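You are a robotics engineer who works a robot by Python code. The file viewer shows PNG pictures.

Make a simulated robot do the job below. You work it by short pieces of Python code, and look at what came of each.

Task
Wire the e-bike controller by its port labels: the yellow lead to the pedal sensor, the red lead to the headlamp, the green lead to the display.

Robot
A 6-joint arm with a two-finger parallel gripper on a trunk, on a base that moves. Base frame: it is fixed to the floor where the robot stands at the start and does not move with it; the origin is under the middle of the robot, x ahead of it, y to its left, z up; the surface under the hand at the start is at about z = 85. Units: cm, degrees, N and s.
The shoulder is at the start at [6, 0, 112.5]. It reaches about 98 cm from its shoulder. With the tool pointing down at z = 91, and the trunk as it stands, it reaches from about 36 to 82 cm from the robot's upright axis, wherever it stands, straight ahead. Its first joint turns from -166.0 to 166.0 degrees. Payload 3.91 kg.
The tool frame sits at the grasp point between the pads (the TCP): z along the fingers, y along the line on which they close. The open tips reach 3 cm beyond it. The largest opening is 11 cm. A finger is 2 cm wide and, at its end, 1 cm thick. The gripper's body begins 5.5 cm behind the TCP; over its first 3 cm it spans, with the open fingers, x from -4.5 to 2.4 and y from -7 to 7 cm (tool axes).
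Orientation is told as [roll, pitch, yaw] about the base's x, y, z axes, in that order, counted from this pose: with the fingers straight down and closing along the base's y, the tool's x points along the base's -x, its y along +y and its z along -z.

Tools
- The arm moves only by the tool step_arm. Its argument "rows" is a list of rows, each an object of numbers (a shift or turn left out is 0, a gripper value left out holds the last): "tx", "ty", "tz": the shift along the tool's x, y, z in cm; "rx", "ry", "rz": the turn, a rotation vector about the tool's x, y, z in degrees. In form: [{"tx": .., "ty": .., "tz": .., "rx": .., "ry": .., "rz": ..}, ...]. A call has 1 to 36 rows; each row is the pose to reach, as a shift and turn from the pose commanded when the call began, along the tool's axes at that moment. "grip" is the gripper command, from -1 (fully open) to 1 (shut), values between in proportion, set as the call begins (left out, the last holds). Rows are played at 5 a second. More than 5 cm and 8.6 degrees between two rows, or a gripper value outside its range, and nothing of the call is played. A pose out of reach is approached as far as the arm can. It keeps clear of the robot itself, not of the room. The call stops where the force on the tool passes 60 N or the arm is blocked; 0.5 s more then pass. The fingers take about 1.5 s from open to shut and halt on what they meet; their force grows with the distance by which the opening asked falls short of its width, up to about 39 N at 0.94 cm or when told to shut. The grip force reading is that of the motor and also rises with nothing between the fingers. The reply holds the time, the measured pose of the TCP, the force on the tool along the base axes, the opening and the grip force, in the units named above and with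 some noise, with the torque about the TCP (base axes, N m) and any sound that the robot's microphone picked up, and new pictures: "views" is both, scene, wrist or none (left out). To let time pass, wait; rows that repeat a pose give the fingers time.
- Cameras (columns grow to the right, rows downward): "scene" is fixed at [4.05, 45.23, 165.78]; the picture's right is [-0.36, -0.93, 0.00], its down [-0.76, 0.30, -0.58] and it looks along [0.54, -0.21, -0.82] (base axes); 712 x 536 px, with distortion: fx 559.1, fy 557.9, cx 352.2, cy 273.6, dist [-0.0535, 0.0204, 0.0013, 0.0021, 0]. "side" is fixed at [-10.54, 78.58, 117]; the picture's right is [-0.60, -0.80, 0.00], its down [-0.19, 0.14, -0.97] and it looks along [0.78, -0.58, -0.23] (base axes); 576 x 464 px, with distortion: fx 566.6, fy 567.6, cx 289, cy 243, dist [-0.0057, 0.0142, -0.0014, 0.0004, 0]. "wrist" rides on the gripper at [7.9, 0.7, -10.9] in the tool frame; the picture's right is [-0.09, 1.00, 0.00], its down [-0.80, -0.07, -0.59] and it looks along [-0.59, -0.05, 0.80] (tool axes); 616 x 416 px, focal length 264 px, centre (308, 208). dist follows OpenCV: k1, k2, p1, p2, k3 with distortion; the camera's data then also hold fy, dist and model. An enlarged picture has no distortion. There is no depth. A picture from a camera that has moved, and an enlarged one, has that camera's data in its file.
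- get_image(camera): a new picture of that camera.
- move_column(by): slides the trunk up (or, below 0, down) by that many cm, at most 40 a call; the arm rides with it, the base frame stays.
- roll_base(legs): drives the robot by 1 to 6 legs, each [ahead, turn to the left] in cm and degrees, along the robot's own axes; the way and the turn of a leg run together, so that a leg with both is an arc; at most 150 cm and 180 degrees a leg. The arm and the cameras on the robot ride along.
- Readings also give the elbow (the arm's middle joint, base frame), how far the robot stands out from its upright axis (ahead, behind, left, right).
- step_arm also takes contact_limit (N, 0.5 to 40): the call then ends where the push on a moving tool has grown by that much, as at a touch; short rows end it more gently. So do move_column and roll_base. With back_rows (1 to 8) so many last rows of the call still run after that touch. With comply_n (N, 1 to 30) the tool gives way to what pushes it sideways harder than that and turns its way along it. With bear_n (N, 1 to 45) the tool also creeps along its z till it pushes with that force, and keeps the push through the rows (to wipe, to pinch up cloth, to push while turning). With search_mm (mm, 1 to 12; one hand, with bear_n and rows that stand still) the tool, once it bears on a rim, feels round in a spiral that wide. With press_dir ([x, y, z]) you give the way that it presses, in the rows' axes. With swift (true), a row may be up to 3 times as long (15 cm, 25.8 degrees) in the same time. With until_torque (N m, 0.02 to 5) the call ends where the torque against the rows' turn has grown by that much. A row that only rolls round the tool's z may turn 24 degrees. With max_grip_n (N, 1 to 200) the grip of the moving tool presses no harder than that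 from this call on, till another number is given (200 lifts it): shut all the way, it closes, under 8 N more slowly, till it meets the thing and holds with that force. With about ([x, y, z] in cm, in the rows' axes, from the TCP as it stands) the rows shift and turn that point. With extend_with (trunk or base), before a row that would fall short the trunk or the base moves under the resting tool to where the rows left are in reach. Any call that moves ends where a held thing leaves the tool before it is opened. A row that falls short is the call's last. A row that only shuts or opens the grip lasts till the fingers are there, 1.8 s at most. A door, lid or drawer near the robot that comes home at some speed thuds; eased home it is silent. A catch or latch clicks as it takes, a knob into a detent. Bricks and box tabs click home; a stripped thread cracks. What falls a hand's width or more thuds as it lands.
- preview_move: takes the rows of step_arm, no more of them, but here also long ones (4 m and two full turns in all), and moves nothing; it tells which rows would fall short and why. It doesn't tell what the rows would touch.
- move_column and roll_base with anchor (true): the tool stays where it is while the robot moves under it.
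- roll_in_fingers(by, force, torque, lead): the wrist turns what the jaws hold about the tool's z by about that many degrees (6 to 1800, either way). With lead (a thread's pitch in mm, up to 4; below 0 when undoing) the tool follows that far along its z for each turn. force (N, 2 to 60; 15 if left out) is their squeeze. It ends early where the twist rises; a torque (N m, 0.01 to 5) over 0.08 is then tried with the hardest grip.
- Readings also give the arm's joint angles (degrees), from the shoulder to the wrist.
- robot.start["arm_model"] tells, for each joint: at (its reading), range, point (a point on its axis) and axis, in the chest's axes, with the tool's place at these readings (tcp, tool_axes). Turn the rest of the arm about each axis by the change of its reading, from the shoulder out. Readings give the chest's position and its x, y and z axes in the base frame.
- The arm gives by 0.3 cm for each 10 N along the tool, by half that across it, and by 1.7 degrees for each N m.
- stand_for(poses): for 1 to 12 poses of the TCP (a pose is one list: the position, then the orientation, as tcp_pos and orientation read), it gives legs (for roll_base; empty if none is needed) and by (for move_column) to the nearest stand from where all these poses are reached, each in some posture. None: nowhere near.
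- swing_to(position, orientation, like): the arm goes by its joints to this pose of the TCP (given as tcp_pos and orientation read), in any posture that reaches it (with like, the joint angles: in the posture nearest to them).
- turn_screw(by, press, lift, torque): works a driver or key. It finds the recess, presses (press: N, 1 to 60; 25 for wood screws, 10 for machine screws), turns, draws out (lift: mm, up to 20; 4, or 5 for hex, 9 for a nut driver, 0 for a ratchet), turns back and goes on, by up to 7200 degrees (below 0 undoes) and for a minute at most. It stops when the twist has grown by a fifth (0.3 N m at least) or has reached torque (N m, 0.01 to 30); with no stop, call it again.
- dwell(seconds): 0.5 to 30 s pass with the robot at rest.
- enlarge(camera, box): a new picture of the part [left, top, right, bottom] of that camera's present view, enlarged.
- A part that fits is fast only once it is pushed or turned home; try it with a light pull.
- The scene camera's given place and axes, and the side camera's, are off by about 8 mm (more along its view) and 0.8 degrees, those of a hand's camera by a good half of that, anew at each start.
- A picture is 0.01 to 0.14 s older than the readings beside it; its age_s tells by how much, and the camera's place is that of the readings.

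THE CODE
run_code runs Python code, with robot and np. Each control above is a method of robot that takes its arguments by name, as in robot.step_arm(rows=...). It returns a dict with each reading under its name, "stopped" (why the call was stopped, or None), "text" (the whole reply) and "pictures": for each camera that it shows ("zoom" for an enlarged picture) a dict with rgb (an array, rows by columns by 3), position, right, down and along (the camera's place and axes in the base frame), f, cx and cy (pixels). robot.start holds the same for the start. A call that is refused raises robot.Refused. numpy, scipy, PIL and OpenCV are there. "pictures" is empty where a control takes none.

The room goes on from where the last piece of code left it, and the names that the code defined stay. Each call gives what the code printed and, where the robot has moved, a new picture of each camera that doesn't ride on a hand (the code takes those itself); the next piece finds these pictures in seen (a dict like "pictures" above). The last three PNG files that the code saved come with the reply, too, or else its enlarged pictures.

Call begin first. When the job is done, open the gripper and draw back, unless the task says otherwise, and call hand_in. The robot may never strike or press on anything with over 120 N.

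Request:
begin()

```text
The code runs in /workdir/runs/start0.
t: 0.0
tcp_pos: [41.12, 21.44, 121.53]
orientation: [0.0, 0.1, -0.1]
wrist_force: [-0.4, 0.0, -0.4]
moment: [-0.01, -0.02, 0.03]
opening: 11.0
gripper_force: 0.0
joint angles: [-31.5, 2.4, 0.0, 109.5, 0.0, 68.2, 31.5]
elbow: [10.6, 2.82, 152.21]
trunk travel left (down, up): [-55.0, 6.0]
robot x, y, heading: [-0.13, 0.07, 0.1]
stands out: [46.5, 26.0, 28.5, 26.3]
chest position: [0.08, 0.01, 112.5]
chest axes: [[1.0, 0.0, -0.0001], [0.0, 1.0, 0.0], [0.0001, 0.0, 1.0]]
at 0 s; pictures: scene, side
```

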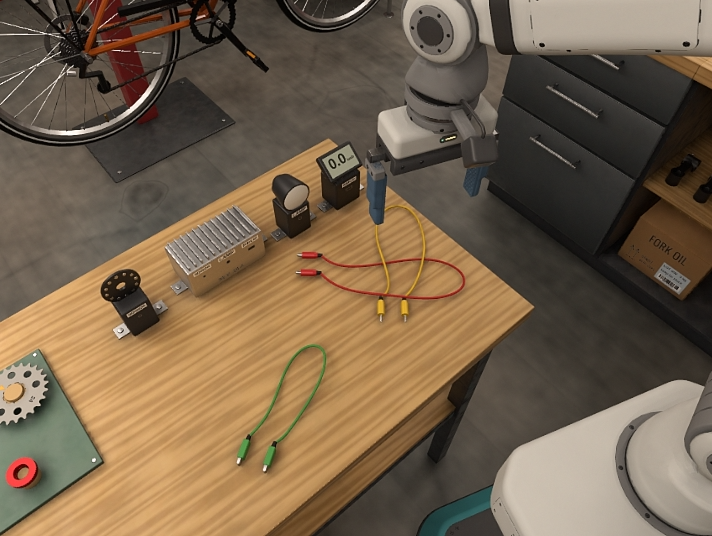

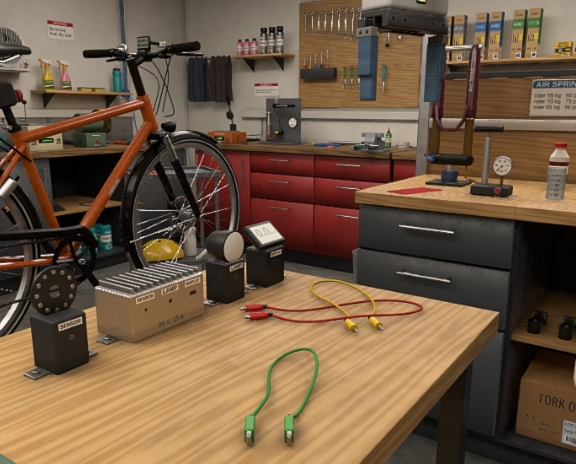

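```python
import numpy as np
from PIL import Image
print(robot.start.keys())
print(robot.start['arm_model'])
def save(p,name): Image.fromarray(p['rgb']).save(name)
r=robot.enlarge(camera='side',box=[80,240,230,360]); save(r['pictures']['zoom'],'a.png'); print(r['text'])
r=robot.enlarge(camera='scene',box=[150,170,330,310]); save(r['pictures']['zoom'],'b.png')
r=robot.get_image(camera='wrist'); save(r['pictures']['wrist'],'c.png'); print({k:v for k,v in r['pictures']['wrist'].items() if k!='rgb'})
```

```text
dict_keys(['stopped', 'text', 't', 'tcp_pos', 'orientation', 'wrist_force', 'moment', 'opening', 'gripper_force', 'joint angles', 'elbow', 'trunk travel left (down, up)', 'robot x, y, heading', 'stands out', 'chest position', 'chest axes', 'pictures', 'arm_model'])
{'at': [-31.47, 2.35, 0.0, 109.49, 0.0, 68.15, 31.47], 'range': [[-164.0, 164.0], [-84.0, 118.0], [0.0, 0.0], [2.0, 147.0], [-164.0, 164.0], [-115.0, 115.0], [-172.0, 172.0]], 'point': [[5.99, 0.0, -15.98], [5.99, 0.0, 0.02], [6.41, 0.25, 12.01], [10.61, 2.82, 39.83], [21.19, 9.29, 38.93], [41.11, 21.49, 29.57], [41.11, 21.49, 22.57]], 'axis': [[0.0001, 0.0, -1.0], [-0.5221, 0.8529, 0.0], [0.0, 0.0, 0.0], [-0.5221, 0.8529, 0.0], [0.7917, 0.4846, -0.372], [-0.5221, 0.8529, 0.0], [0.0001, 0.0, -1.0]], 'slides': [False, False, False, False, False, False, False], 'tcp': [41.11, 21.49, 9.07], 'tool_axes': [[-1.0, -0.0001, -0.0001], [-0.0001, 1.0, 0.0], [0.0001, 0.0, -1.0]]}
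3.83 times; it has an f, cx and cy of its own
{'position': array([ 33.32,  22.17, 132.42]), 'right': array([8.820e-02, 9.961e-01, 1.000e-04]), 'down': array([ 0.8014, -0.071 ,  0.5939]), 'along': array([ 0.5916, -0.0523, -0.8045]), 'f': 264.1, 'cx': 308.0, 'cy': 208.0, 'age_s': 0.13}
at 0 s; pictures: a.png, b.png, c.png
```

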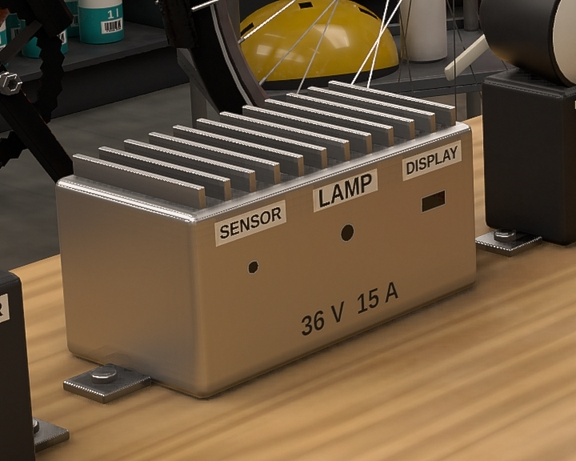

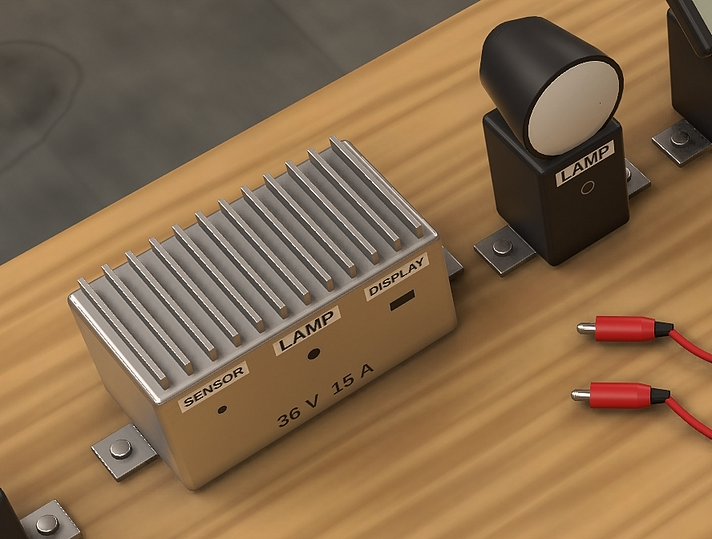

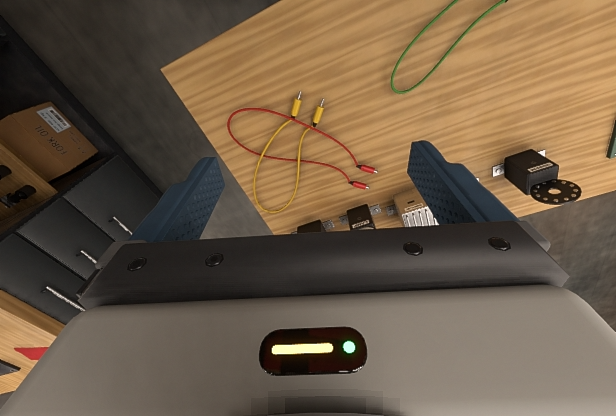

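```python
r=robot.enlarge(camera='scene',box=[280,190,480,340]); save(r['pictures']['zoom'],'a.png')
r=robot.enlarge(camera='scene',box=[210,400,310,490]); save(r['pictures']['zoom'],'b.png')
r=robot.enlarge(camera='side',box=[195,215,305,325]); save(r['pictures']['zoom'],'c.png')
for k,v in robot.start['pictures'].items(): print(k,{a:b for a,b in v.items() if a!='rgb'})
print({a:b for a,b in r['pictures']['zoom'].items() if a!='rgb'})
```

```text
scene {'position': array([  4.05,  45.23, 165.78]), 'right': array([-0.3624, -0.932 ,  0.    ]), 'down': array([-0.7624,  0.2965, -0.5752]), 'along': array([ 0.5361, -0.2085, -0.818 ]), 'f': 559.1, 'cx': 352.2, 'cy': 273.6, 'fy': 557.9, 'dist': array([-0.0535,  0.0204,  0.0013,  0.0021,  0.    ]), 'model': 'radial', 'age_s': 0.129}
wrist {'position': array([ 33.32,  22.17, 132.42]), 'right': array([8.820e-02, 9.961e-01, 1.000e-04]), 'down': array([ 0.8014, -0.071 ,  0.5939]), 'along': array([ 0.5916, -0.0523, -0.8045]), 'f': 264.1, 'cx': 308.0, 'cy': 208.0, 'age_s': 0.13}
side {'position': array([-10.54,  78.58, 117.  ]), 'right': array([-0.5995, -0.8004,  0.    ]), 'down': array([-0.1862,  0.1395, -0.9726]), 'along': array([ 0.7784, -0.583 , -0.2327]), 'f': 566.6, 'cx': 289.0, 'cy': 243.0, 'fy': 567.6, 'dist': array([-0.0057,  0.0142, -0.0014,  0.0004,  0.    ]), 'model': 'radial', 'age_s': 0.128}
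{'position': array([-10.54,  78.58, 117.  ]), 'right': array([-0.5995, -0.8004,  0.    ]), 'down': array([-0.1862,  0.1395, -0.9726]), 'along': array([ 0.7784, -0.583 , -0.2327]), 'f': 2376.1, 'cx': 451.6, 'cy': 117.1, 'age_s': 0.128}
at 0 s; pictures: a.png, b.png, c.png
```

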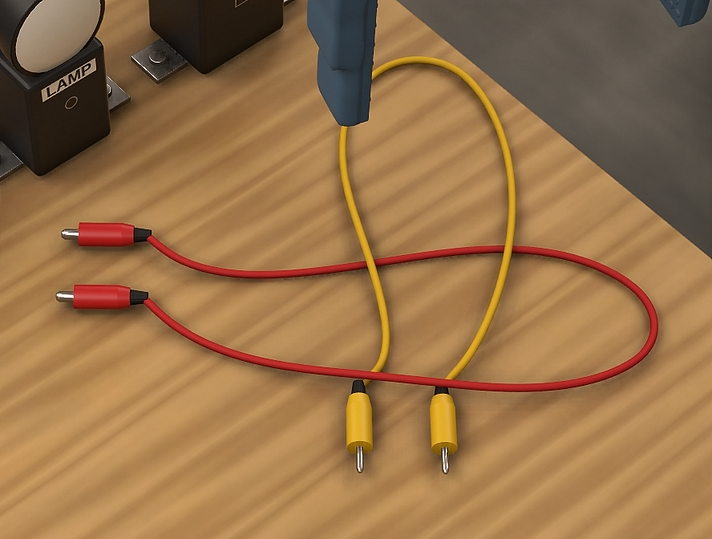

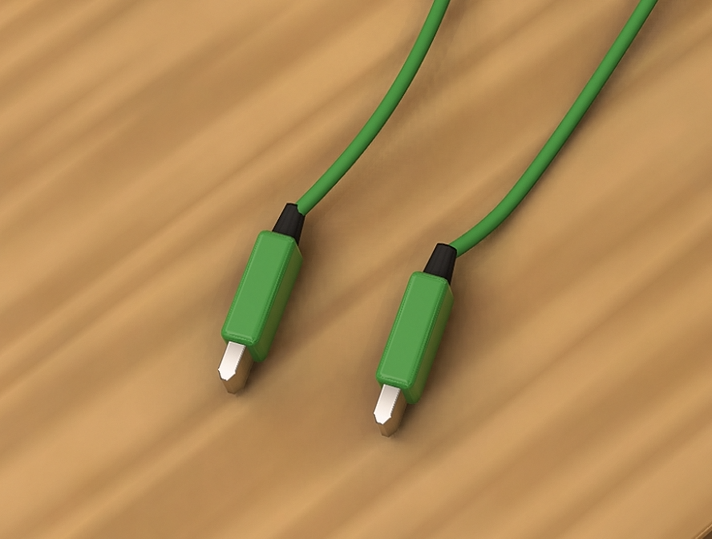

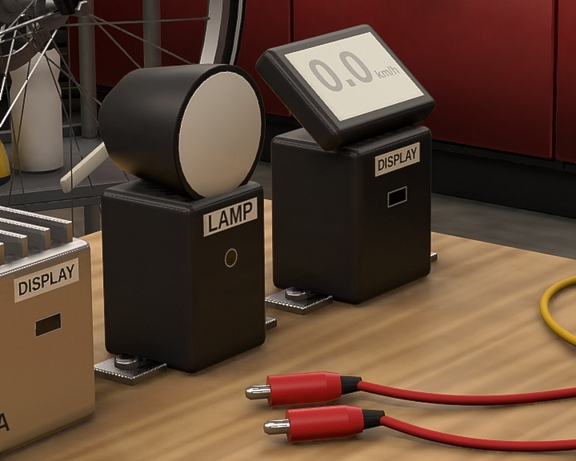

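```python
r=robot.enlarge(camera='side',box=[15,280,115,385]); save(r['pictures']['zoom'],'a.png')
r=robot.enlarge(camera='side',box=[220,390,320,460]); save(r['pictures']['zoom'],'b.png')
r=robot.enlarge(camera='side',box=[290,270,430,350]); save(r['pictures']['zoom'],'c.png')
```

```text
at 0 s; pictures: a.png, b.png, c.png
```

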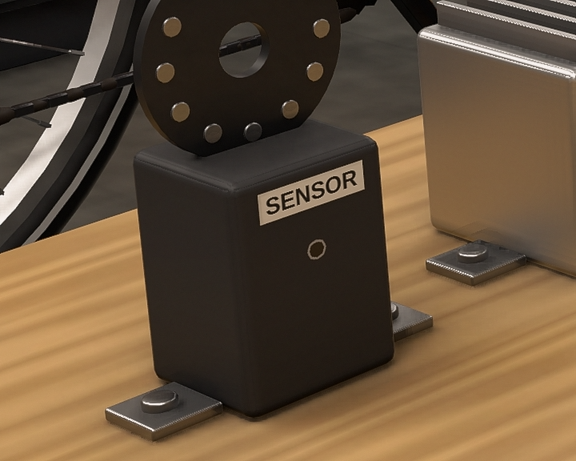

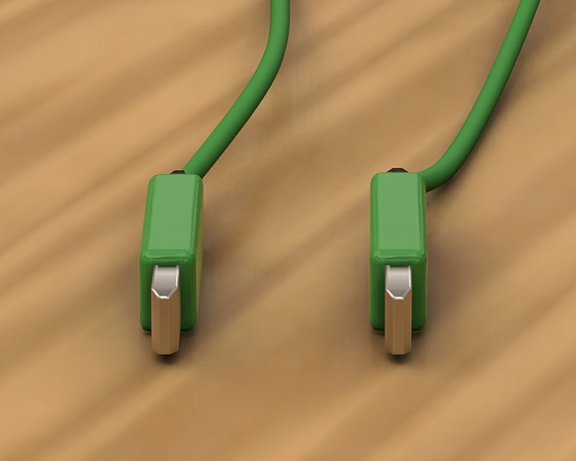

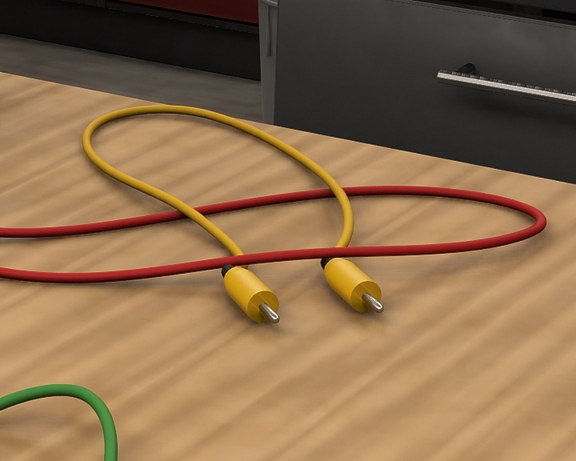

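```python
import cv2, time
from scipy.spatial.transform import Rotation as Rot
np.set_printoptions(precision=2,suppress=True,linewidth=160)
def ray(p,u,v):
    f=p['f']; fy=p.get('fy',f)
    if 'dist' in p and p['dist'] is not None:
        K=np.array([[f,0,p['cx']],[0,fy,p['cy']],[0,0,1.]])
        x,y=cv2.undistortPoints(np.array([[[u,v]]],float),K,np.array(p['dist'],float))[0,0]
    else: x,y=(u-p['cx'])/f,(v-p['cy'])/fy
    d=x*np.array(p['right'])+y*np.array(p['down'])+np.array(p['along'])
    return np.array(p['position'],float),d/np.linalg.norm(d)
def tri(*obs):
    A=np.zeros((3,3));b=np.zeros(3);rs=[ray(*o) for o in obs]
    for o,d in rs:
        M=np.eye(3)-np.outer(d,d);A+=M;b+=M@o
    X=np.linalg.solve(A,b)
    return X,np.array([np.linalg.norm(np.cross(X-o,d)) for o,d in rs])
def onz(p,u,v,z):
    o,d=ray(p,u,v);return o+d*(z-o[2])/d[2]
def proj(p,X):
    q=np.array(X,float)-p['position'];c=np.array([q@p['right'],q@p['down'],q@p['along']])
    f=p['f']; fy=p.get('fy',f)
    if 'dist' in p and p['dist'] is not None:
        K=np.array([[f,0,p['cx']],[0,fy,p['cy']],[0,0,1.]])
        return cv2.projectPoints(c[None],np.zeros(3),np.zeros(3),K,np.array(p['dist'],float))[0][0,0]
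    return np.array([p['cx']+f*c[0]/c[2],p['cy']+fy*c[1]/c[2]])
def zoom(cam,box,name=None):
    p=robot.enlarge(camera=cam,box=[int(b) for b in box])['pictures']['zoom']
    if name: save(p,name)
    return p
s1=zoom('side',[80,240,230,360]); c1=zoom('scene',[150,170,330,310])
s2=zoom('side',[195,215,305,325]); c2=zoom('scene',[280,190,480,340])
s3=zoom('side',[15,280,115,385]); s4=zoom('side',[220,390,320,460]); c3=zoom('scene',[210,400,310,490]); s5=zoom('side',[290,270,430,350])
print('cS',tri((s1,253,267),(c1,222,410)))
print('cL',tri((s1,347.5,233),(c1,314,353.5)))
print('cD',tri((s1,433.5,201),(c1,402,300.5)))
print('L',tri((s2,231.5,258),(c1,587.5,188)))
print('red tips',tri((s2,246,394),(c2,62,234)),tri((s2,264,428),(c2,56,296)))
print('red backs',tri((s2,360,383),(c2,151,235)),tri((s2,384,416),(c2,147,297)))
print('yel tips',tri((s5,277,319),(c2,360,472)),tri((s5,381,308),(c2,446,472)))
print('green tips',tri((s4,165,325),(c3,229,385)),tri((s4,398,325),(c3,384,428)))
print('bolt',tri((s1,104,372),(c1,120,448)))
c4=zoom('scene',[90,260,190,350],'a.png'); c5=zoom('scene',[300,130,380,220],'b.png')
```

```text
cS (array([62.95, 49.07, 88.89]), array([0.03, 0.03]))
cL (array([64.54, 44.53, 88.83]), array([0.02, 0.02]))
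cD (array([65.99, 40.04, 88.86]), array([0.01, 0.01]))
L (array([69.37, 29.99, 88.81]), array([0.02, 0.02]))
red tips (array([64.54, 32.39, 84.87]), array([0., 0.])) (array([60.92, 33.87, 84.91]), array([0.01, 0.01]))
red backs (array([62.79, 28.19, 84.92]), array([0.01, 0.01])) (array([59.14, 29.65, 84.98]), array([0.05, 0.05]))
yel tips (array([46.08, 23.64, 84.87]), array([0.06, 0.06])) (array([44.62, 19.87, 84.85]), array([0.07, 0.07]))
green tips (array([31.65, 51.99, 85.01]), array([0.03, 0.03])) (array([29.31, 48.76, 84.98]), array([0.03, 0.03]))
bolt (array([65.45, 54.08, 85.11]), array([0.05, 0.05]))
at 0 s; pictures: a.png, b.png
```

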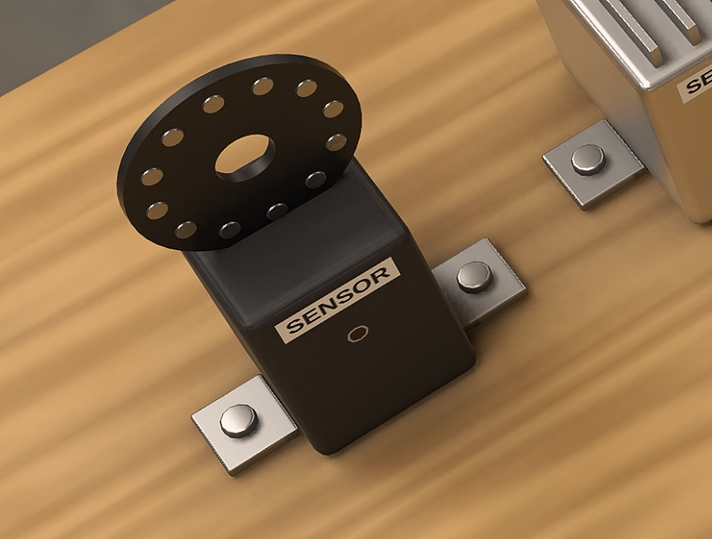

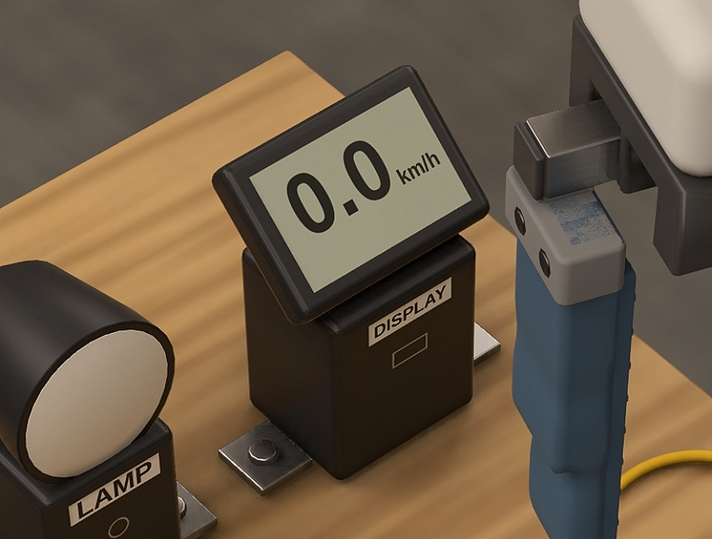

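```python
print('S',tri((s3,316.5,249.5),(c4,357.5,334.5)))
print('D',tri((s2,397.5,197),(c5,410,350)))
print('disp top R',tri((s2,367,25),(c5,410,66)),'disp bottom R',tri((s2,436,103),(c5,490,213)),'disp bottom L',tri((s2,333,149),(c5,298,323)))
print('lamp face',tri((s2,220,133),(c1,573,108)))
print('disc',tri((s3,245,49),(c4,245,157)))
print('sensor label',tri((s3,259,196),(c4,274,325)),tri((s3,362,161),(c4,392,257)))
print('ctrl bottom corners',tri((s1,203,398),(c1,192,490)),tri((s1,476,283),(c1,457,327)))
print('ctrl fin top',tri((s1,200,187),(c1,165,381)),tri((s1,452,108),(c1,420,223)))
sc=robot.start['pictures']['scene']; sd=robot.start['pictures']['side']
print('table corner',tri((sc,533,307),(sd,499,312)))
for uv in [(533,307),(329,139),(0,322),(267,535)]: print(onz(sc,*uv,84.2))
# cable lengths
red=[(151,235),(180,259),(220,272),(270,275),(330,269),(400,258),(470,250),(530,250),(590,261),(635,285),(655,325),(635,360),(590,380),(520,388),(440,383),(360,376),(280,365),(220,350),(180,328),(147,297)]
yel=[(360,380),(380,365),(386,335),(378,280),(360,230),(346,185),(343,140),(355,100),(378,70),(415,59),(460,75),(495,120),(511,180),(509,250),(493,320),(470,360),(443,385)]
for c in (red,yel):
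    P=np.array([onz(c2,u,v,84.5) for u,v in c]);print(np.linalg.norm(np.diff(P,axis=0),axis=1).sum());print(P[:,:2].round(1).tolist())
gr=[(250,434),(268,412),(279,385),(291,360),(308,347),(322,349),(325,365),(317,387),(303,409),(288,432),(275,442)]
P=np.array([onz(sc,u,v,84.5) for u,v in gr]);print(np.linalg.norm(np.diff(P,axis=0),axis=1).sum());print(P[:,:2].round(1).tolist())
```

```text
S (array([59.08, 60.58, 88.92]), array([0.05, 0.05]))
D (array([73.12, 18.99, 88.76]), array([0.03, 0.03]))
disp top R (array([78.35, 16.94, 95.54]), array([0.03, 0.03])) disp bottom R (array([74.5 , 15.78, 92.37]), array([0., 0.])) disp bottom L (array([72.79, 22.73, 91.64]), array([0.1, 0.1]))
lamp face (array([69.78, 30.14, 94.01]), array([0.01, 0.01]))
disc (array([61.62, 61.37, 94.44]), array([0.05, 0.05]))
sensor label (array([58.6 , 62.13, 91.08]), array([0.02, 0.02])) (array([59.65, 58.92, 91.05]), array([0.06, 0.06]))
ctrl bottom corners (array([62.45, 51.53, 84.46]), array([0.02, 0.02])) (array([67.  , 37.71, 84.49]), array([0.01, 0.01]))
ctrl fin top (array([62.69, 50.9 , 92.41]), array([0.13, 0.13])) (array([67.28, 38.35, 92.21]), array([0.02, 0.02]))
table corner (array([39.57, -2.08, 84.14]), array([0.2, 0.2]))
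[39.72 -1.96 84.2 ]
[92.52 16.21 84.2 ]
[70.03 84.53 84.2 ]
[21.34 50.92 84.2 ]
56.69791076865247
[[63.1, 28.1], [61.1, 27.2], [59.6, 25.6], [58.5, 23.3], [57.8, 20.4], [57.1, 16.8], [56.3, 13.3], [55.2, 10.4], [53.5, 7.9], [51.3, 6.4], [48.8, 6.7], [47.3, 8.5], [47.0, 11.1], [47.8, 14.5], [49.5, 18.0], [51.3, 21.5], [53.3, 24.9], [55.2, 27.3], [57.1, 28.7], [59.5, 29.6]]
47.63294364363028
[[51.1, 21.6], [51.5, 20.3], [53.1, 19.3], [56.3, 18.4], [59.5, 18.0], [62.5, 17.5], [65.4, 16.5], [67.7, 14.8], [69.2, 12.8], [69.2, 10.6], [67.3, 8.8], [63.7, 8.4], [59.7, 9.4], [55.6, 11.4], [52.0, 14.0], [50.2, 16.1], [49.4, 17.9]]
36.81161890106288
[[35.6, 49.3], [38.0, 45.8], [41.6, 42.9], [45.0, 39.8], [46.3, 36.5], [45.1, 34.5], [42.2, 35.0], [39.1, 37.5], [36.5, 40.7], [33.9, 43.9], [33.1, 46.1]]
at 0 s; pictures: none, as the robot has not moved
```

```python
R0=np.diag([-1.,1,-1])
def Rof(o): return Rot.from_euler('xyz',o,degrees=True).as_matrix()@R0
def oof(R): return Rot.from_matrix(R@R0).as_euler('xyz',degrees=True)
YAW=18.65
n_=np.array([np.cos(np.radians(YAW)),np.sin(np.radians(YAW)),0]); v_=np.array([-n_[1],n_[0],0]); z_=np.array([0,0,1.])
def uvz(u,v,z): return u*n_+v*v_+z*z_
def touv(X): return np.array([X@n_,X@v_,X[2]])
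last=robot.start
def upd(r):
    global last; last=r; return r
def pose(): return np.array(last['tcp_pos'],float),Rof(last['orientation'])
def brief(r=None):
    r=r or last
    print('t',r['t'],'pos',r['tcp_pos'],'ori',r['orientation'],'F',r['wrist_force'],'open',r['opening'],'gf',r['gripper_force'],'stop',r['stopped'],'j',r['joint angles'])
def mkrow(P0,Ra,P,R):
    t=Ra.T@(P-P0); rv=Rot.from_matrix(Ra.T@R).as_rotvec(degrees=True)
    return dict(tx=float(t[0]),ty=float(t[1]),tz=float(t[2]),rx=float(rv[0]),ry=float(rv[1]),rz=float(rv[2]))
def path(P0,Ra,P,R,ds=3,da=6):
    rv=Rot.from_matrix(R@Ra.T).as_rotvec()
    N=int(max(1,np.ceil(np.linalg.norm(P-P0)/ds),np.ceil(np.degrees(np.linalg.norm(rv))/da)))
    return [(P0+(P-P0)*i/N,Rot.from_rotvec(rv*i/N).as_matrix()@Ra) for i in range(1,N+1)]
for i in range(4): brief(upd(robot.dwell(seconds=0.5)))
T=20
tests={'S':(uvz(72,38.5,91.5),[0,-T,YAW]),'D':(uvz(72.5,-5.4,91.5),[0,-T,YAW]),'yel':(np.array([49.5,22.3,87.5]),[0,-T,158]),'red':(np.array([63,29,87.5]),[0,-T,67]),'green':(np.array([34,50,87.5]),[0,-T,145])}
for k,(p,o) in tests.items():
    print(k,robot.stand_for(poses=[[*map(float,p),*o]])['text'])
    P0,Ra=pose()
    print(robot.preview_move(rows=[mkrow(P0,Ra,p,Rof(o))])['text'])
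```

```text
t 0.5 pos [41.12, 21.44, 121.53] ori [0.0, 0.1, -0.1] F [0.0, 0.1, -0.2] open 11.0 gf 0.1 stop None j [-31.5, 2.4, 0.0, 109.5, 0.0, 68.1, 31.5]
t 1.0 pos [41.12, 21.44, 121.53] ori [0.0, 0.1, -0.1] F [1.1, -0.4, -0.1] open 11.0 gf 0.0 stop None j [-31.5, 2.4, 0.0, 109.5, 0.0, 68.2, 31.5]
t 1.5 pos [41.12, 21.44, 121.53] ori [0.0, 0.1, -0.1] F [0.1, -0.4, 0.9] open 11.0 gf 0.0 stop None j [-31.5, 2.4, 0.0, 109.5, 0.0, 68.1, 31.5]
t 2.0 pos [41.12, 21.44, 121.53] ori [0.0, 0.1, -0.1] F [1.3, -0.4, 0.4] open 11.0 gf 0.0 stop None j [-31.5, 2.4, 0.0, 109.5, 0.0, 68.1, 31.5]
S legs: [[0.0, 45.0], [10.61, 0.0], [0.0, -45.0]]
by: 0.0
every row is in reach
D legs: []
by: 0.0
every row is in reach
yel legs: []
by: 0.0
every row is in reach
red legs: []
by: 0.0
every row is in reach
green legs: []
by: 0.0
every row is in reach
at 2 s; pictures: scene, side
```

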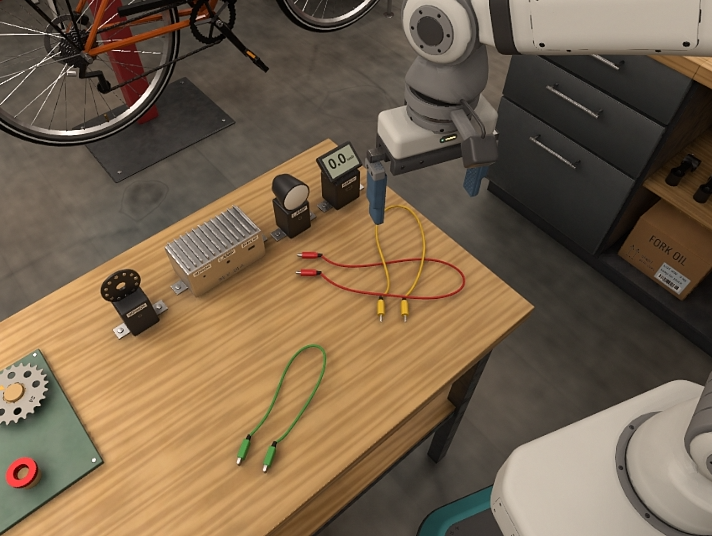

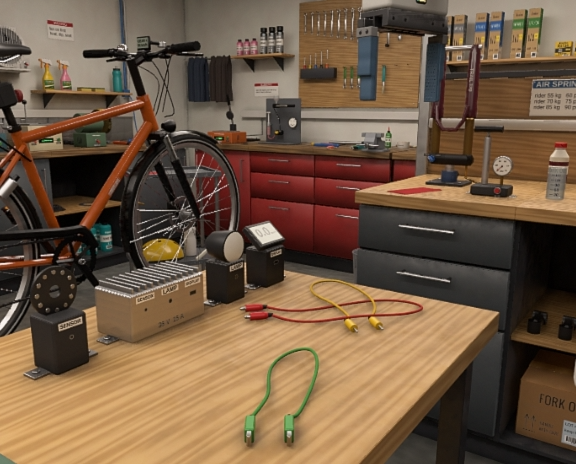

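```python
def play(poses,**kw):
    out=None
    while poses:
        P0,Ra=pose(); chunk,poses=poses[:36],poses[36:]
        out=upd(robot.step_arm(rows=[mkrow(P0,Ra,P,R) for P,R in chunk],**kw))
        if out['stopped']: print('STOPPED',out['stopped']); break
    return out
def goto(P,o,ds=3,da=6,fix=0,**kw):
    R=Rof(o) if np.ndim(o)==1 else o; P=np.array(P,float)
    P0,Ra=pose(); out=play(path(P0,Ra,P,R,ds,da),**kw)
    for i in range(fix):
        if out['stopped']: break
        P0,Ra=pose()
        if np.linalg.norm(P-P0)<0.025 and Rot.from_matrix(R@Ra.T).magnitude()<np.radians(0.15): break
        out=play([(P,R)]*2)
    return out
def wimg(name=None):
    p=robot.get_image(camera='wrist')['pictures']['wrist']
    if name: save(p,name)
    return p
r=goto(uvz(64,21.5,104),[0,-20,YAW]); brief(); print(touv(pose()[0])); print(r['text'])
w=wimg('a.png')
```

```text
t 4.6 pos [53.79, 41.23, 103.96] ori [0.0, -20.1, 18.9] F [0.0, -0.7, 0.1] open 11.0 gf 0.1 stop None j [-43.5, 34.0, 0.0, 95.1, -15.0, 33.3, 35.9]
[ 64.15  21.86 103.96]
t: 4.6
tcp_pos: [53.79, 41.23, 103.96]
orientation: [0.0, -20.1, 18.9]
wrist_force: [0.0, -0.7, 0.1]
moment: [0.01, -0.01, 0.0]
opening: 11.0
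gripper_force: 0.1
joint angles: [-43.5, 34.0, 0.0, 95.1, -15.0, 33.3, 35.9]
elbow: [24.62, 17.28, 143.46]
joints allow a turn about the tool's z of: [130.0, -210.0]
trunk travel left (down, up): [-55.0, 6.0]
robot x, y, heading: [-0.13, 0.07, 0.1]
stands out: [57.6, 26.0, 48.2, 26.3]
chest position: [0.08, -0.0, 112.51]
chest axes: [[1.0, -0.0001, -0.0001], [0.0001, 1.0, 0.0], [0.0001, 0.0, 1.0]]
at 5 s; pictures: scene, side, a.png
```

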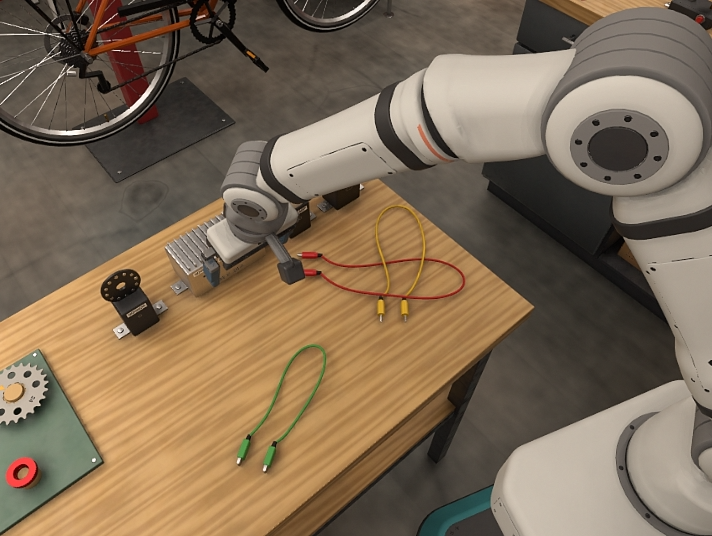

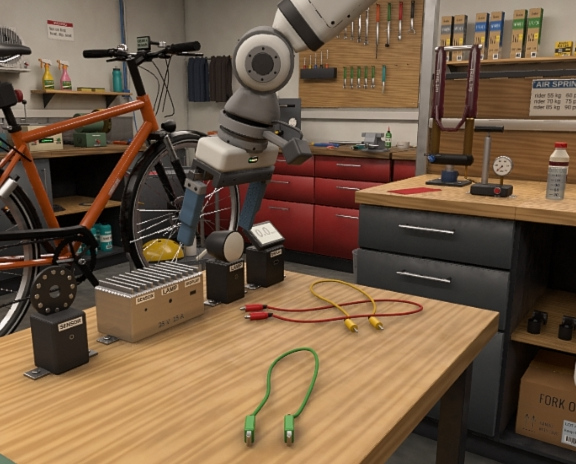

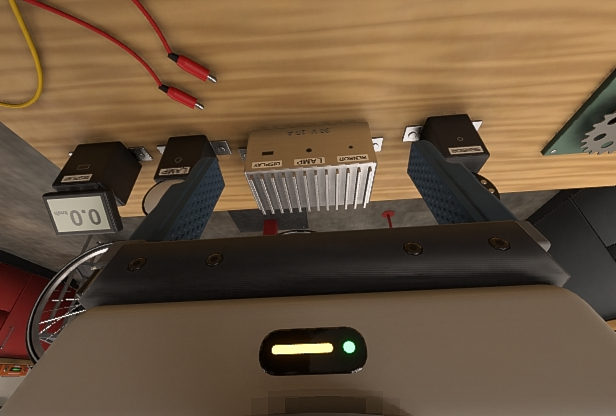

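```python
brief(upd(robot.dwell(seconds=1)))
ports={'S':np.array([59.08,60.58,88.92]),'cS':np.array([62.95,49.07,88.89]),'cL':np.array([64.54,44.53,88.83]),'cD':np.array([65.99,40.04,88.86]),'L':np.array([69.37,29.99,88.81]),'D':np.array([73.12,18.99,88.76])}
SZ={'wrist':(616,416),'scene':(712,536),'side':(576,464)}
def zoom_at(cam,uv,k=6,name=None):
    W,H=SZ[cam]; w,h=W/k,H/k
    l=min(max(uv[0]-w/2,0),W-w); t=min(max(uv[1]-h/2,0),H-h)
    return zoom(cam,[round(l),round(t),round(l+w),round(t+h)],name)
def projN(p,X):
    q=X-p['position']; c=np.stack([q@p['right'],q@p['down'],q@p['along']],-1)
    return np.stack([p['cx']+p['f']*c[...,0]/c[...,2],p['cy']+p['f']*c[...,1]/c[...,2]],-1)
def rect(p,C,ex,ey,hw,hh,res=0.02):
    xs=np.arange(-hw,hw+1e-9,res); ys=np.arange(-hh,hh+1e-9,res)
    X=C+xs[None,:,None]*ex+ys[:,None,None]*ey
    m=projN(p,X).astype(np.float32)
    return cv2.remap(p['rgb'],m[...,0],m[...,1],cv2.INTER_CUBIC)
def portviews():
    w=wimg(); out={}
    for k,X in ports.items():
        uv=proj(w,X)
        if 10<uv[0]<606 and 10<uv[1]<230:
            out[k]=zoom_at('wrist',uv)
    return out
views=[]
pv=portviews(); views.append((pose(),pv))
Image.fromarray(np.hstack([rect(p,ports[k],-v_,-z_,2.2,3) for k,p in pv.items()])).save('a.png')
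print({a:b for a,b in pv['cS'].items() if a!='rgb'},pv['cS']['rgb'].shape)
```

```text
t 5.6 pos [53.8, 41.22, 103.97] ori [0.1, -20.1, 18.9] F [-0.4, 0.6, -0.4] open 11.0 gf 0.2 stop None j [-43.5, 34.0, 0.0, 95.2, -15.0, 33.3, 35.9]
{'position': array([ 42.96,  38.2 , 111.29]), 'right': array([-0.25,  0.97,  0.03]), 'down': array([0.54, 0.11, 0.83]), 'along': array([ 0.8 ,  0.22, -0.55]), 'f': 1569.8, 'cx': 55.4, 'cy': 546.7, 'age_s': 0.106} (416, 616, 3)
at 6 s; pictures: scene, side, a.png
```

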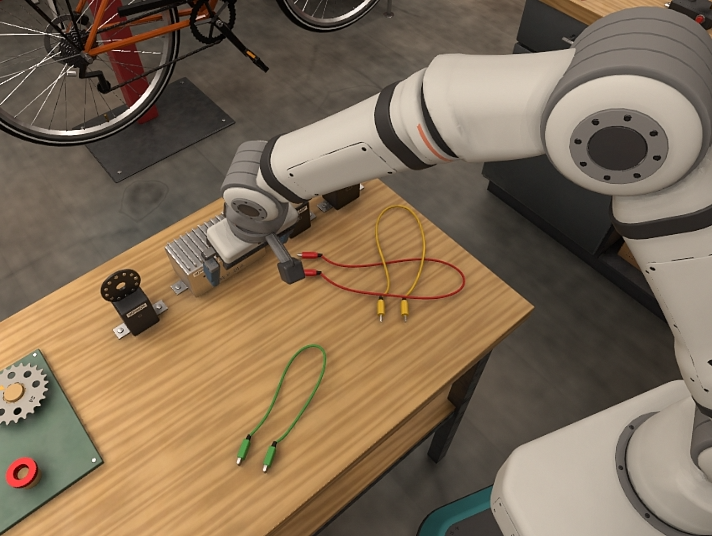

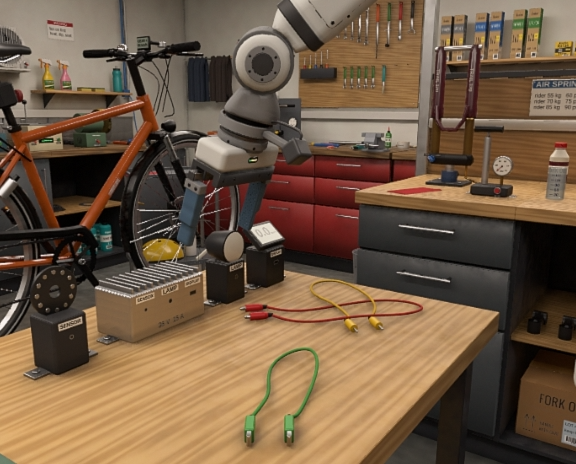

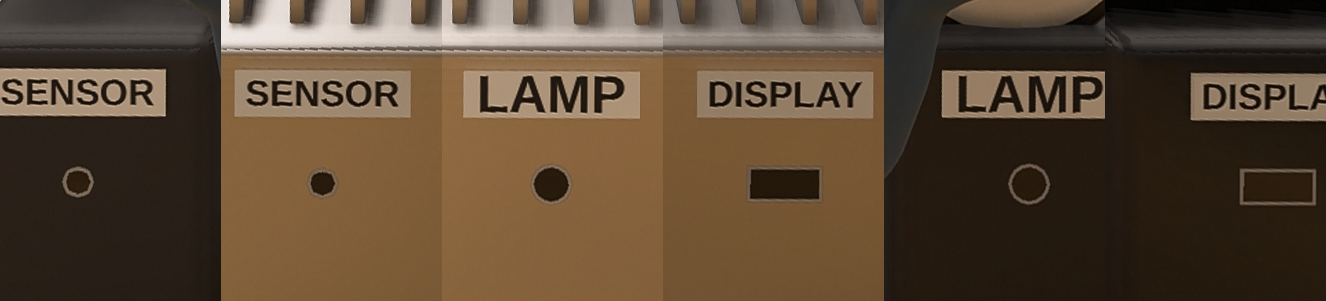

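```python
poses_cal=[(uvz(66,30,97),[0,-20,YAW]),(uvz(66,21.5,96),[0,-20,YAW]),(uvz(66,11,97),[0,-20,YAW]),(uvz(66,0,97),[0,-20,YAW]),(uvz(62,10,99),[0,-35,YAW+25]),(uvz(66,30,98),[0,-10,YAW-25]),(uvz(62,20,100),[15,-25,YAW]),(uvz(62,20,100),[-15,-25,YAW])]
for P,o in poses_cal:
    r=goto(P,o); upd(robot.dwell(seconds=0.6)); print(touv(pose()[0]),last['orientation'],r['stopped'])
    views.append((pose(),portviews()))
def sheet(vs,hw=1.6,hh=1.3):
    rows=[]
    for _,pv in vs:
        rows.append(np.hstack([rect(pv[k],ports[k],-v_,-z_,hw,hh) if k in pv else np.zeros((int(round(hh*100))+1,int(round(hw*100))+1,3),np.uint8) for k in ports]))
    return np.vstack(rows)
Image.fromarray(sheet(views)).save('a.png')
```

```text
[65.96 29.81 96.92] [0.0, -20.0, 18.6] None
[65.91 21.46 96.02] [0.0, -20.0, 18.6] None
[65.86 11.17 97.29] [0.0, -20.0, 18.6] None
[66.09 -0.22 96.97] [0.0, -20.0, 18.6] None
[62.27 10.17 98.93] [0.1, -35.0, 43.5] None
[65.82 29.96 98.  ] [-0.3, -10.1, -5.9] None
[ 62.    19.92 100.05] [15.1, -25.0, 18.2] None
[62.04 19.87 99.75] [-14.7, -25.1, 18.7] None
at 23 s; pictures: scene, side, a.png
```

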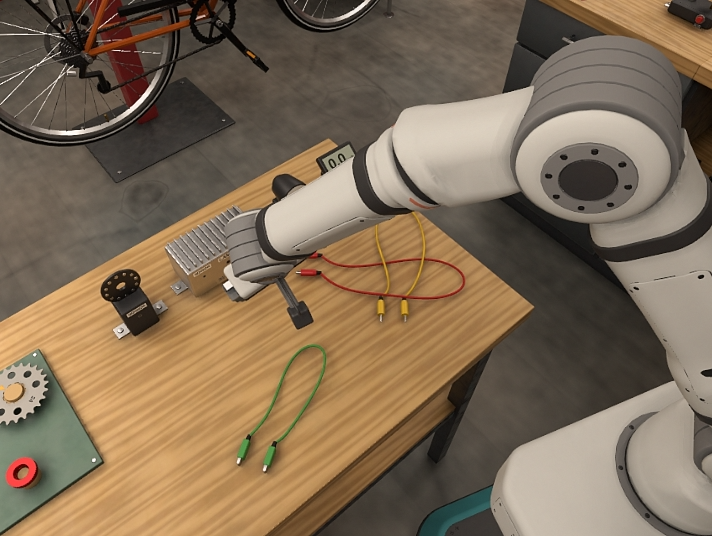

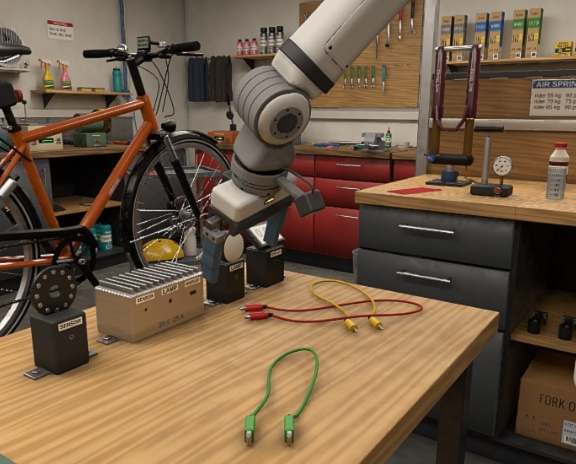

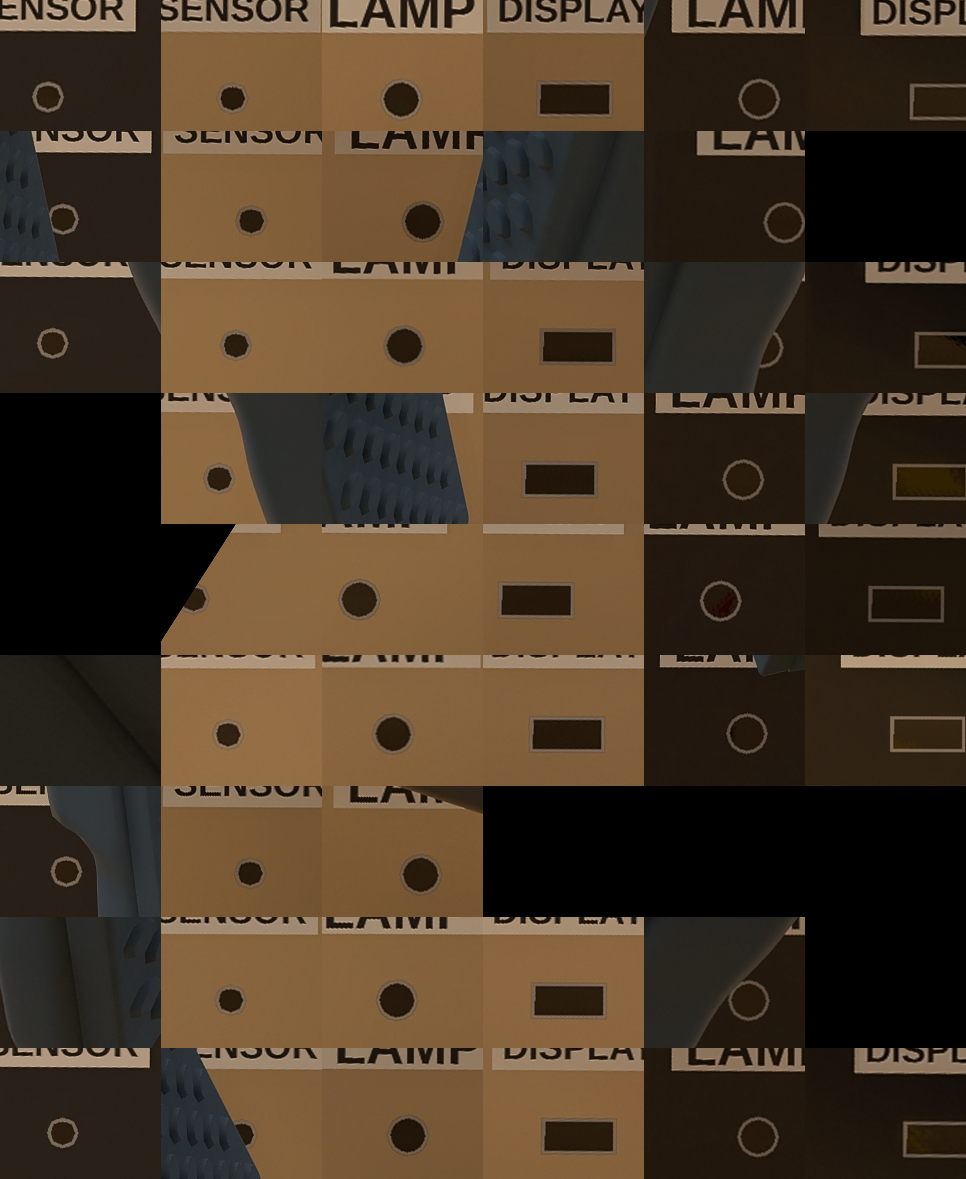

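```python
from scipy.optimize import least_squares
names=list(ports)
picks={0:{'S':(48,97),'cS':(232.5,98),'cL':(401.5,99),'cD':(575,99),'L':(759,99)},
1:{'S':(63,219),'cS':(251.5,221),'cL':(423,221.5),'L':(784,222)},
2:{'S':(52.5,343),'cS':(236,345),'cL':(404.5,346),'cD':(578,346.5)},
3:{'cS':(219,479),'cD':(560,479.5),'L':(743,480)},
4:{'cL':(359.5,599.5),'cD':(536,600),'L':(720.5,601),'D':(906,604)},
5:{'cS':(228,734.5),'cL':(393,734),'cD':(567,734.5),'L':(747,734),'D':(927.5,734)},
6:{'S':(66,871.5),'cS':(250,873.5),'cL':(421,874.5)},
7:{'cS':(230.5,1000),'cL':(397,1000.5),'cD':(569,1000.5),'L':(749,1000.5)},
8:{'S':(62.5,1132.5),'cL':(408,1135),'cD':(579,1136),'L':(758,1137)}}
extra={0:{'D':(910+37,102)},2:{'D':(915+38,350)},3:{'D':(893+37.5,482)},8:{'D':(903+38,1139.5)}}
for i in extra: picks[i].update(extra[i])
obs=[]
for i,d in picks.items():
    for k,(a,b) in d.items():
        j=names.index(k); x=(a-161*j-80)*0.02; y=(b-131*i-65)*0.02
        p=views[i][1][k]; obs.append((i,k,p,projN(p,ports[k]-x*v_-y*z_)))
def corr(p,Rt,c):
    # c: mount shift (tool axes, cm) and turn (camera axes, deg)
    A=np.stack([p['right'],p['down'],p['along']],1); U,_,Vt=np.linalg.svd(A); A=U@Vt
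    A=A@Rot.from_rotvec(c[3:6],degrees=True).as_matrix()
    q=dict(p); q['position']=p['position']+Rt@c[:3]; q['right'],q['down'],q['along']=A.T; return q
def res(x):
    c=x[:6]; Pp=x[6:].reshape(-1,3); r=[]
    for i,k,p,uv in obs:
        q=corr(p,views[i][0][1],c); X=Pp[names.index(k)]
        r+=list((projN(q,X)-uv)/q['f']*((X-q['position'])@q['along'])/0.03)
    return np.r_[r,c[:3]/0.4,c[3:]/0.5]
s=least_squares(res,np.r_[np.zeros(6),np.array([ports[k] for k in names]).ravel()])
cal=s.x[:6]; print(cal,'rms',np.sqrt(np.mean(s.fun[:-6]**2))*0.03)
print(np.sqrt(np.diag(np.linalg.inv(s.jac.T@s.jac))))
P2={k:s.x[6+3*j:9+3*j] for j,k in enumerate(names)}
for k in names: print(k,P2[k],touv(P2[k]),P2[k]-ports[k])
for (i,k,_,_),e in zip(obs,s.fun[:-6].reshape(-1,2)*0.3): print(i,k,e,end='; ')
```

```text
[-0.66 -0.16 -0.02 -0.25 -0.   -0.37] rms 0.04122706236005271
[0.06 0.05 0.04 0.08 0.08 0.04 0.05 0.06 0.07 0.04 0.04 0.05 0.04 0.04 0.05 0.04 0.04 0.05 0.04 0.04 0.05 0.06 0.04 0.06]
S [58.94 60.21 89.44] [75.1  38.2  89.44] [-0.14 -0.37  0.52]
cS [62.93 48.79 89.39] [75.23 26.1  89.39] [-0.02 -0.28  0.5 ]
cL [64.42 44.26 89.44] [75.19 21.33 89.44] [-0.12 -0.27  0.61]
cD [65.98 39.74 89.42] [75.23 16.55 89.42] [-0.01 -0.3   0.56]
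L [69.43 29.64 89.41] [75.26  5.89 89.41] [ 0.06 -0.35  0.6 ]
D [73.26 18.57 89.36] [75.36 -5.83 89.36] [ 0.14 -0.42  0.6 ]
0 S [-0.64  0.01]; 0 cS [-0.7   0.23]; 0 cL [-0.5   0.15]; 0 cD [-0.46  0.14]; 0 L [-0.48  0.07]; 0 D [-0.27  0.12]; 1 S [-0.94  0.03]; 1 cS [-0.34  0.19]; 1 cL [-0.26  0.23]; 1 L [0.28 0.02]; 2 S [ 0.32 -0.21]; 2 cS [-0.2  -0.01]; 2 cL [-0.14  0.15]; 2 cD [-0.2   0.05]; 2 D [0.19 0.02]; 3 cS [0.61 0.72]; 3 cD [0.46 0.62]; 3 L [-0.05  0.63]; 3 D [-0.16  0.52]; 4 cL [-0.25 -0.09]; 4 cD [-0.44 -0.15]; 4 L [-0.27 -0.11]; 4 D [-0.46 -0.05]; 5 cS [ 0.14 -0.83]; 5 cL [ 0.62 -0.6 ]; 5 cD [ 0.63 -0.7 ]; 5 L [ 0.8  -0.65]; 5 D [ 0.86 -0.87]; 6 S [ 0.57 -0.35]; 6 cS [ 0.52 -0.09]; 6 cL [ 0.25 -0.12]; 7 cS [ 0.13 -0.33]; 7 cL [ 0.34 -0.21]; 7 cD [ 0.16 -0.32]; 7 L [ 0.03 -0.29]; 8 S [0.41 0.4 ]; 8 cL [0.06 0.54]; 8 cD [-0.04  0.46]; 8 L [-0.33  0.42]; 8 D [-0.26  0.3 ];
at 23 s; pictures: none, as the robot has not moved
```

```python
YAW=18.9
n_=np.array([np.cos(np.radians(YAW)),np.sin(np.radians(YAW)),0]); v_=np.array([-n_[1],n_[0],0])
old_ports=dict(ports); ports=P2
for k in ports: print(k,touv(ports[k]))
_wimg=wimg
def W(name=None): return corr(_wimg(name),pose()[1],cal)
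def Wz(uv,k=6,name=None): return corr(zoom_at('wrist',uv,k,name),pose()[1],cal)
def Wat(X,k=6,name=None): return Wz(proj(W(),X),k,name)
T=15
for k in ['S']:
    P0,Ra=pose(); print(robot.preview_move(rows=[mkrow(P0,Ra,ports[k]-2.5*n_+2.7*z_,Rof([0,-T,YAW]))])['text'])
goto([50,25,103],[0,-T,80]); goto([50,22,97],[0,-T,158]); upd(robot.dwell(seconds=0.5)); brief()
w=W('a.png'); y1=Wat(np.array([48,22.3,85.5]),5,'b.png')
```

```text
S [75.27 37.87 89.44]
cS [75.34 25.77 89.39]
cL [75.29 21.01 89.44]
cD [75.3  16.22 89.42]
L [75.29  5.56 89.41]
D [75.33 -6.16 89.36]
every row is in reach
t 28.9 pos [50.24, 22.03, 96.96] ori [0.1, -15.2, 158.1] F [-0.2, -0.9, -0.4] open 11.0 gf 0.0 stop None j [-22.3, 35.8, 0.0, 104.3, 13.3, 51.7, -145.1]
at 29 s; pictures: scene, side, a.png, b.png
```

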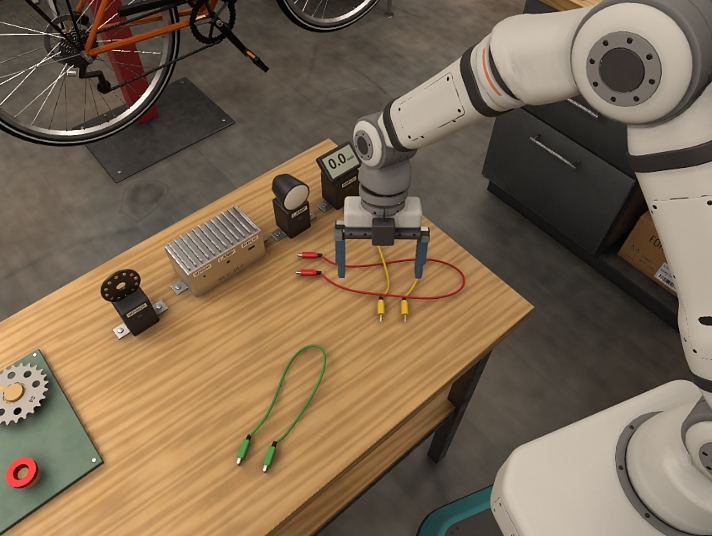

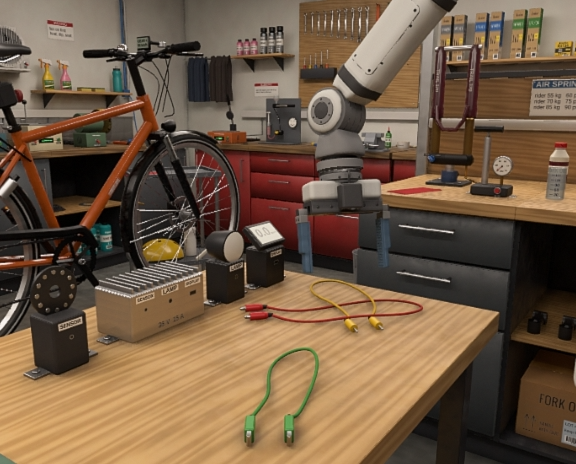

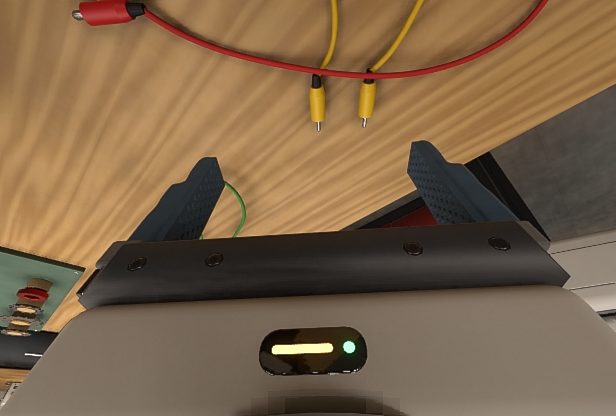

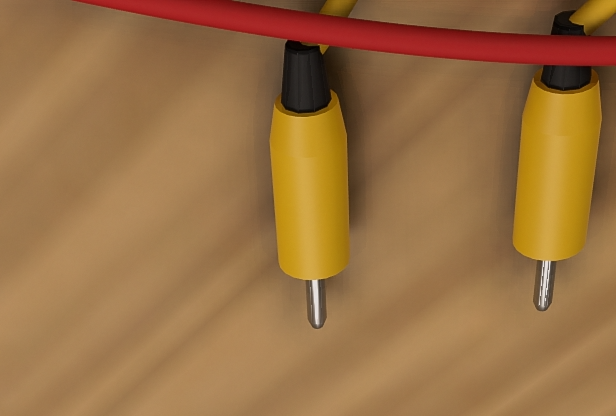

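```python
goto([41,26.5,96],[0,-T,158]); upd(robot.dwell(seconds=0.5)); brief()
y2=Wat(np.array([47.7,21.3,85.5]),3,'b.png'); w=W('a.png')
```

```text
t 30.7 pos [40.73, 26.69, 95.94] ori [0.1, -15.0, 158.0] F [0.0, 0.4, -0.3] open 11.0 gf 0.1 stop None j [-32.0, 30.7, 0.0, 117.0, 17.9, 42.9, -140.3]
at 31 s; pictures: scene, side, b.png, a.png
```

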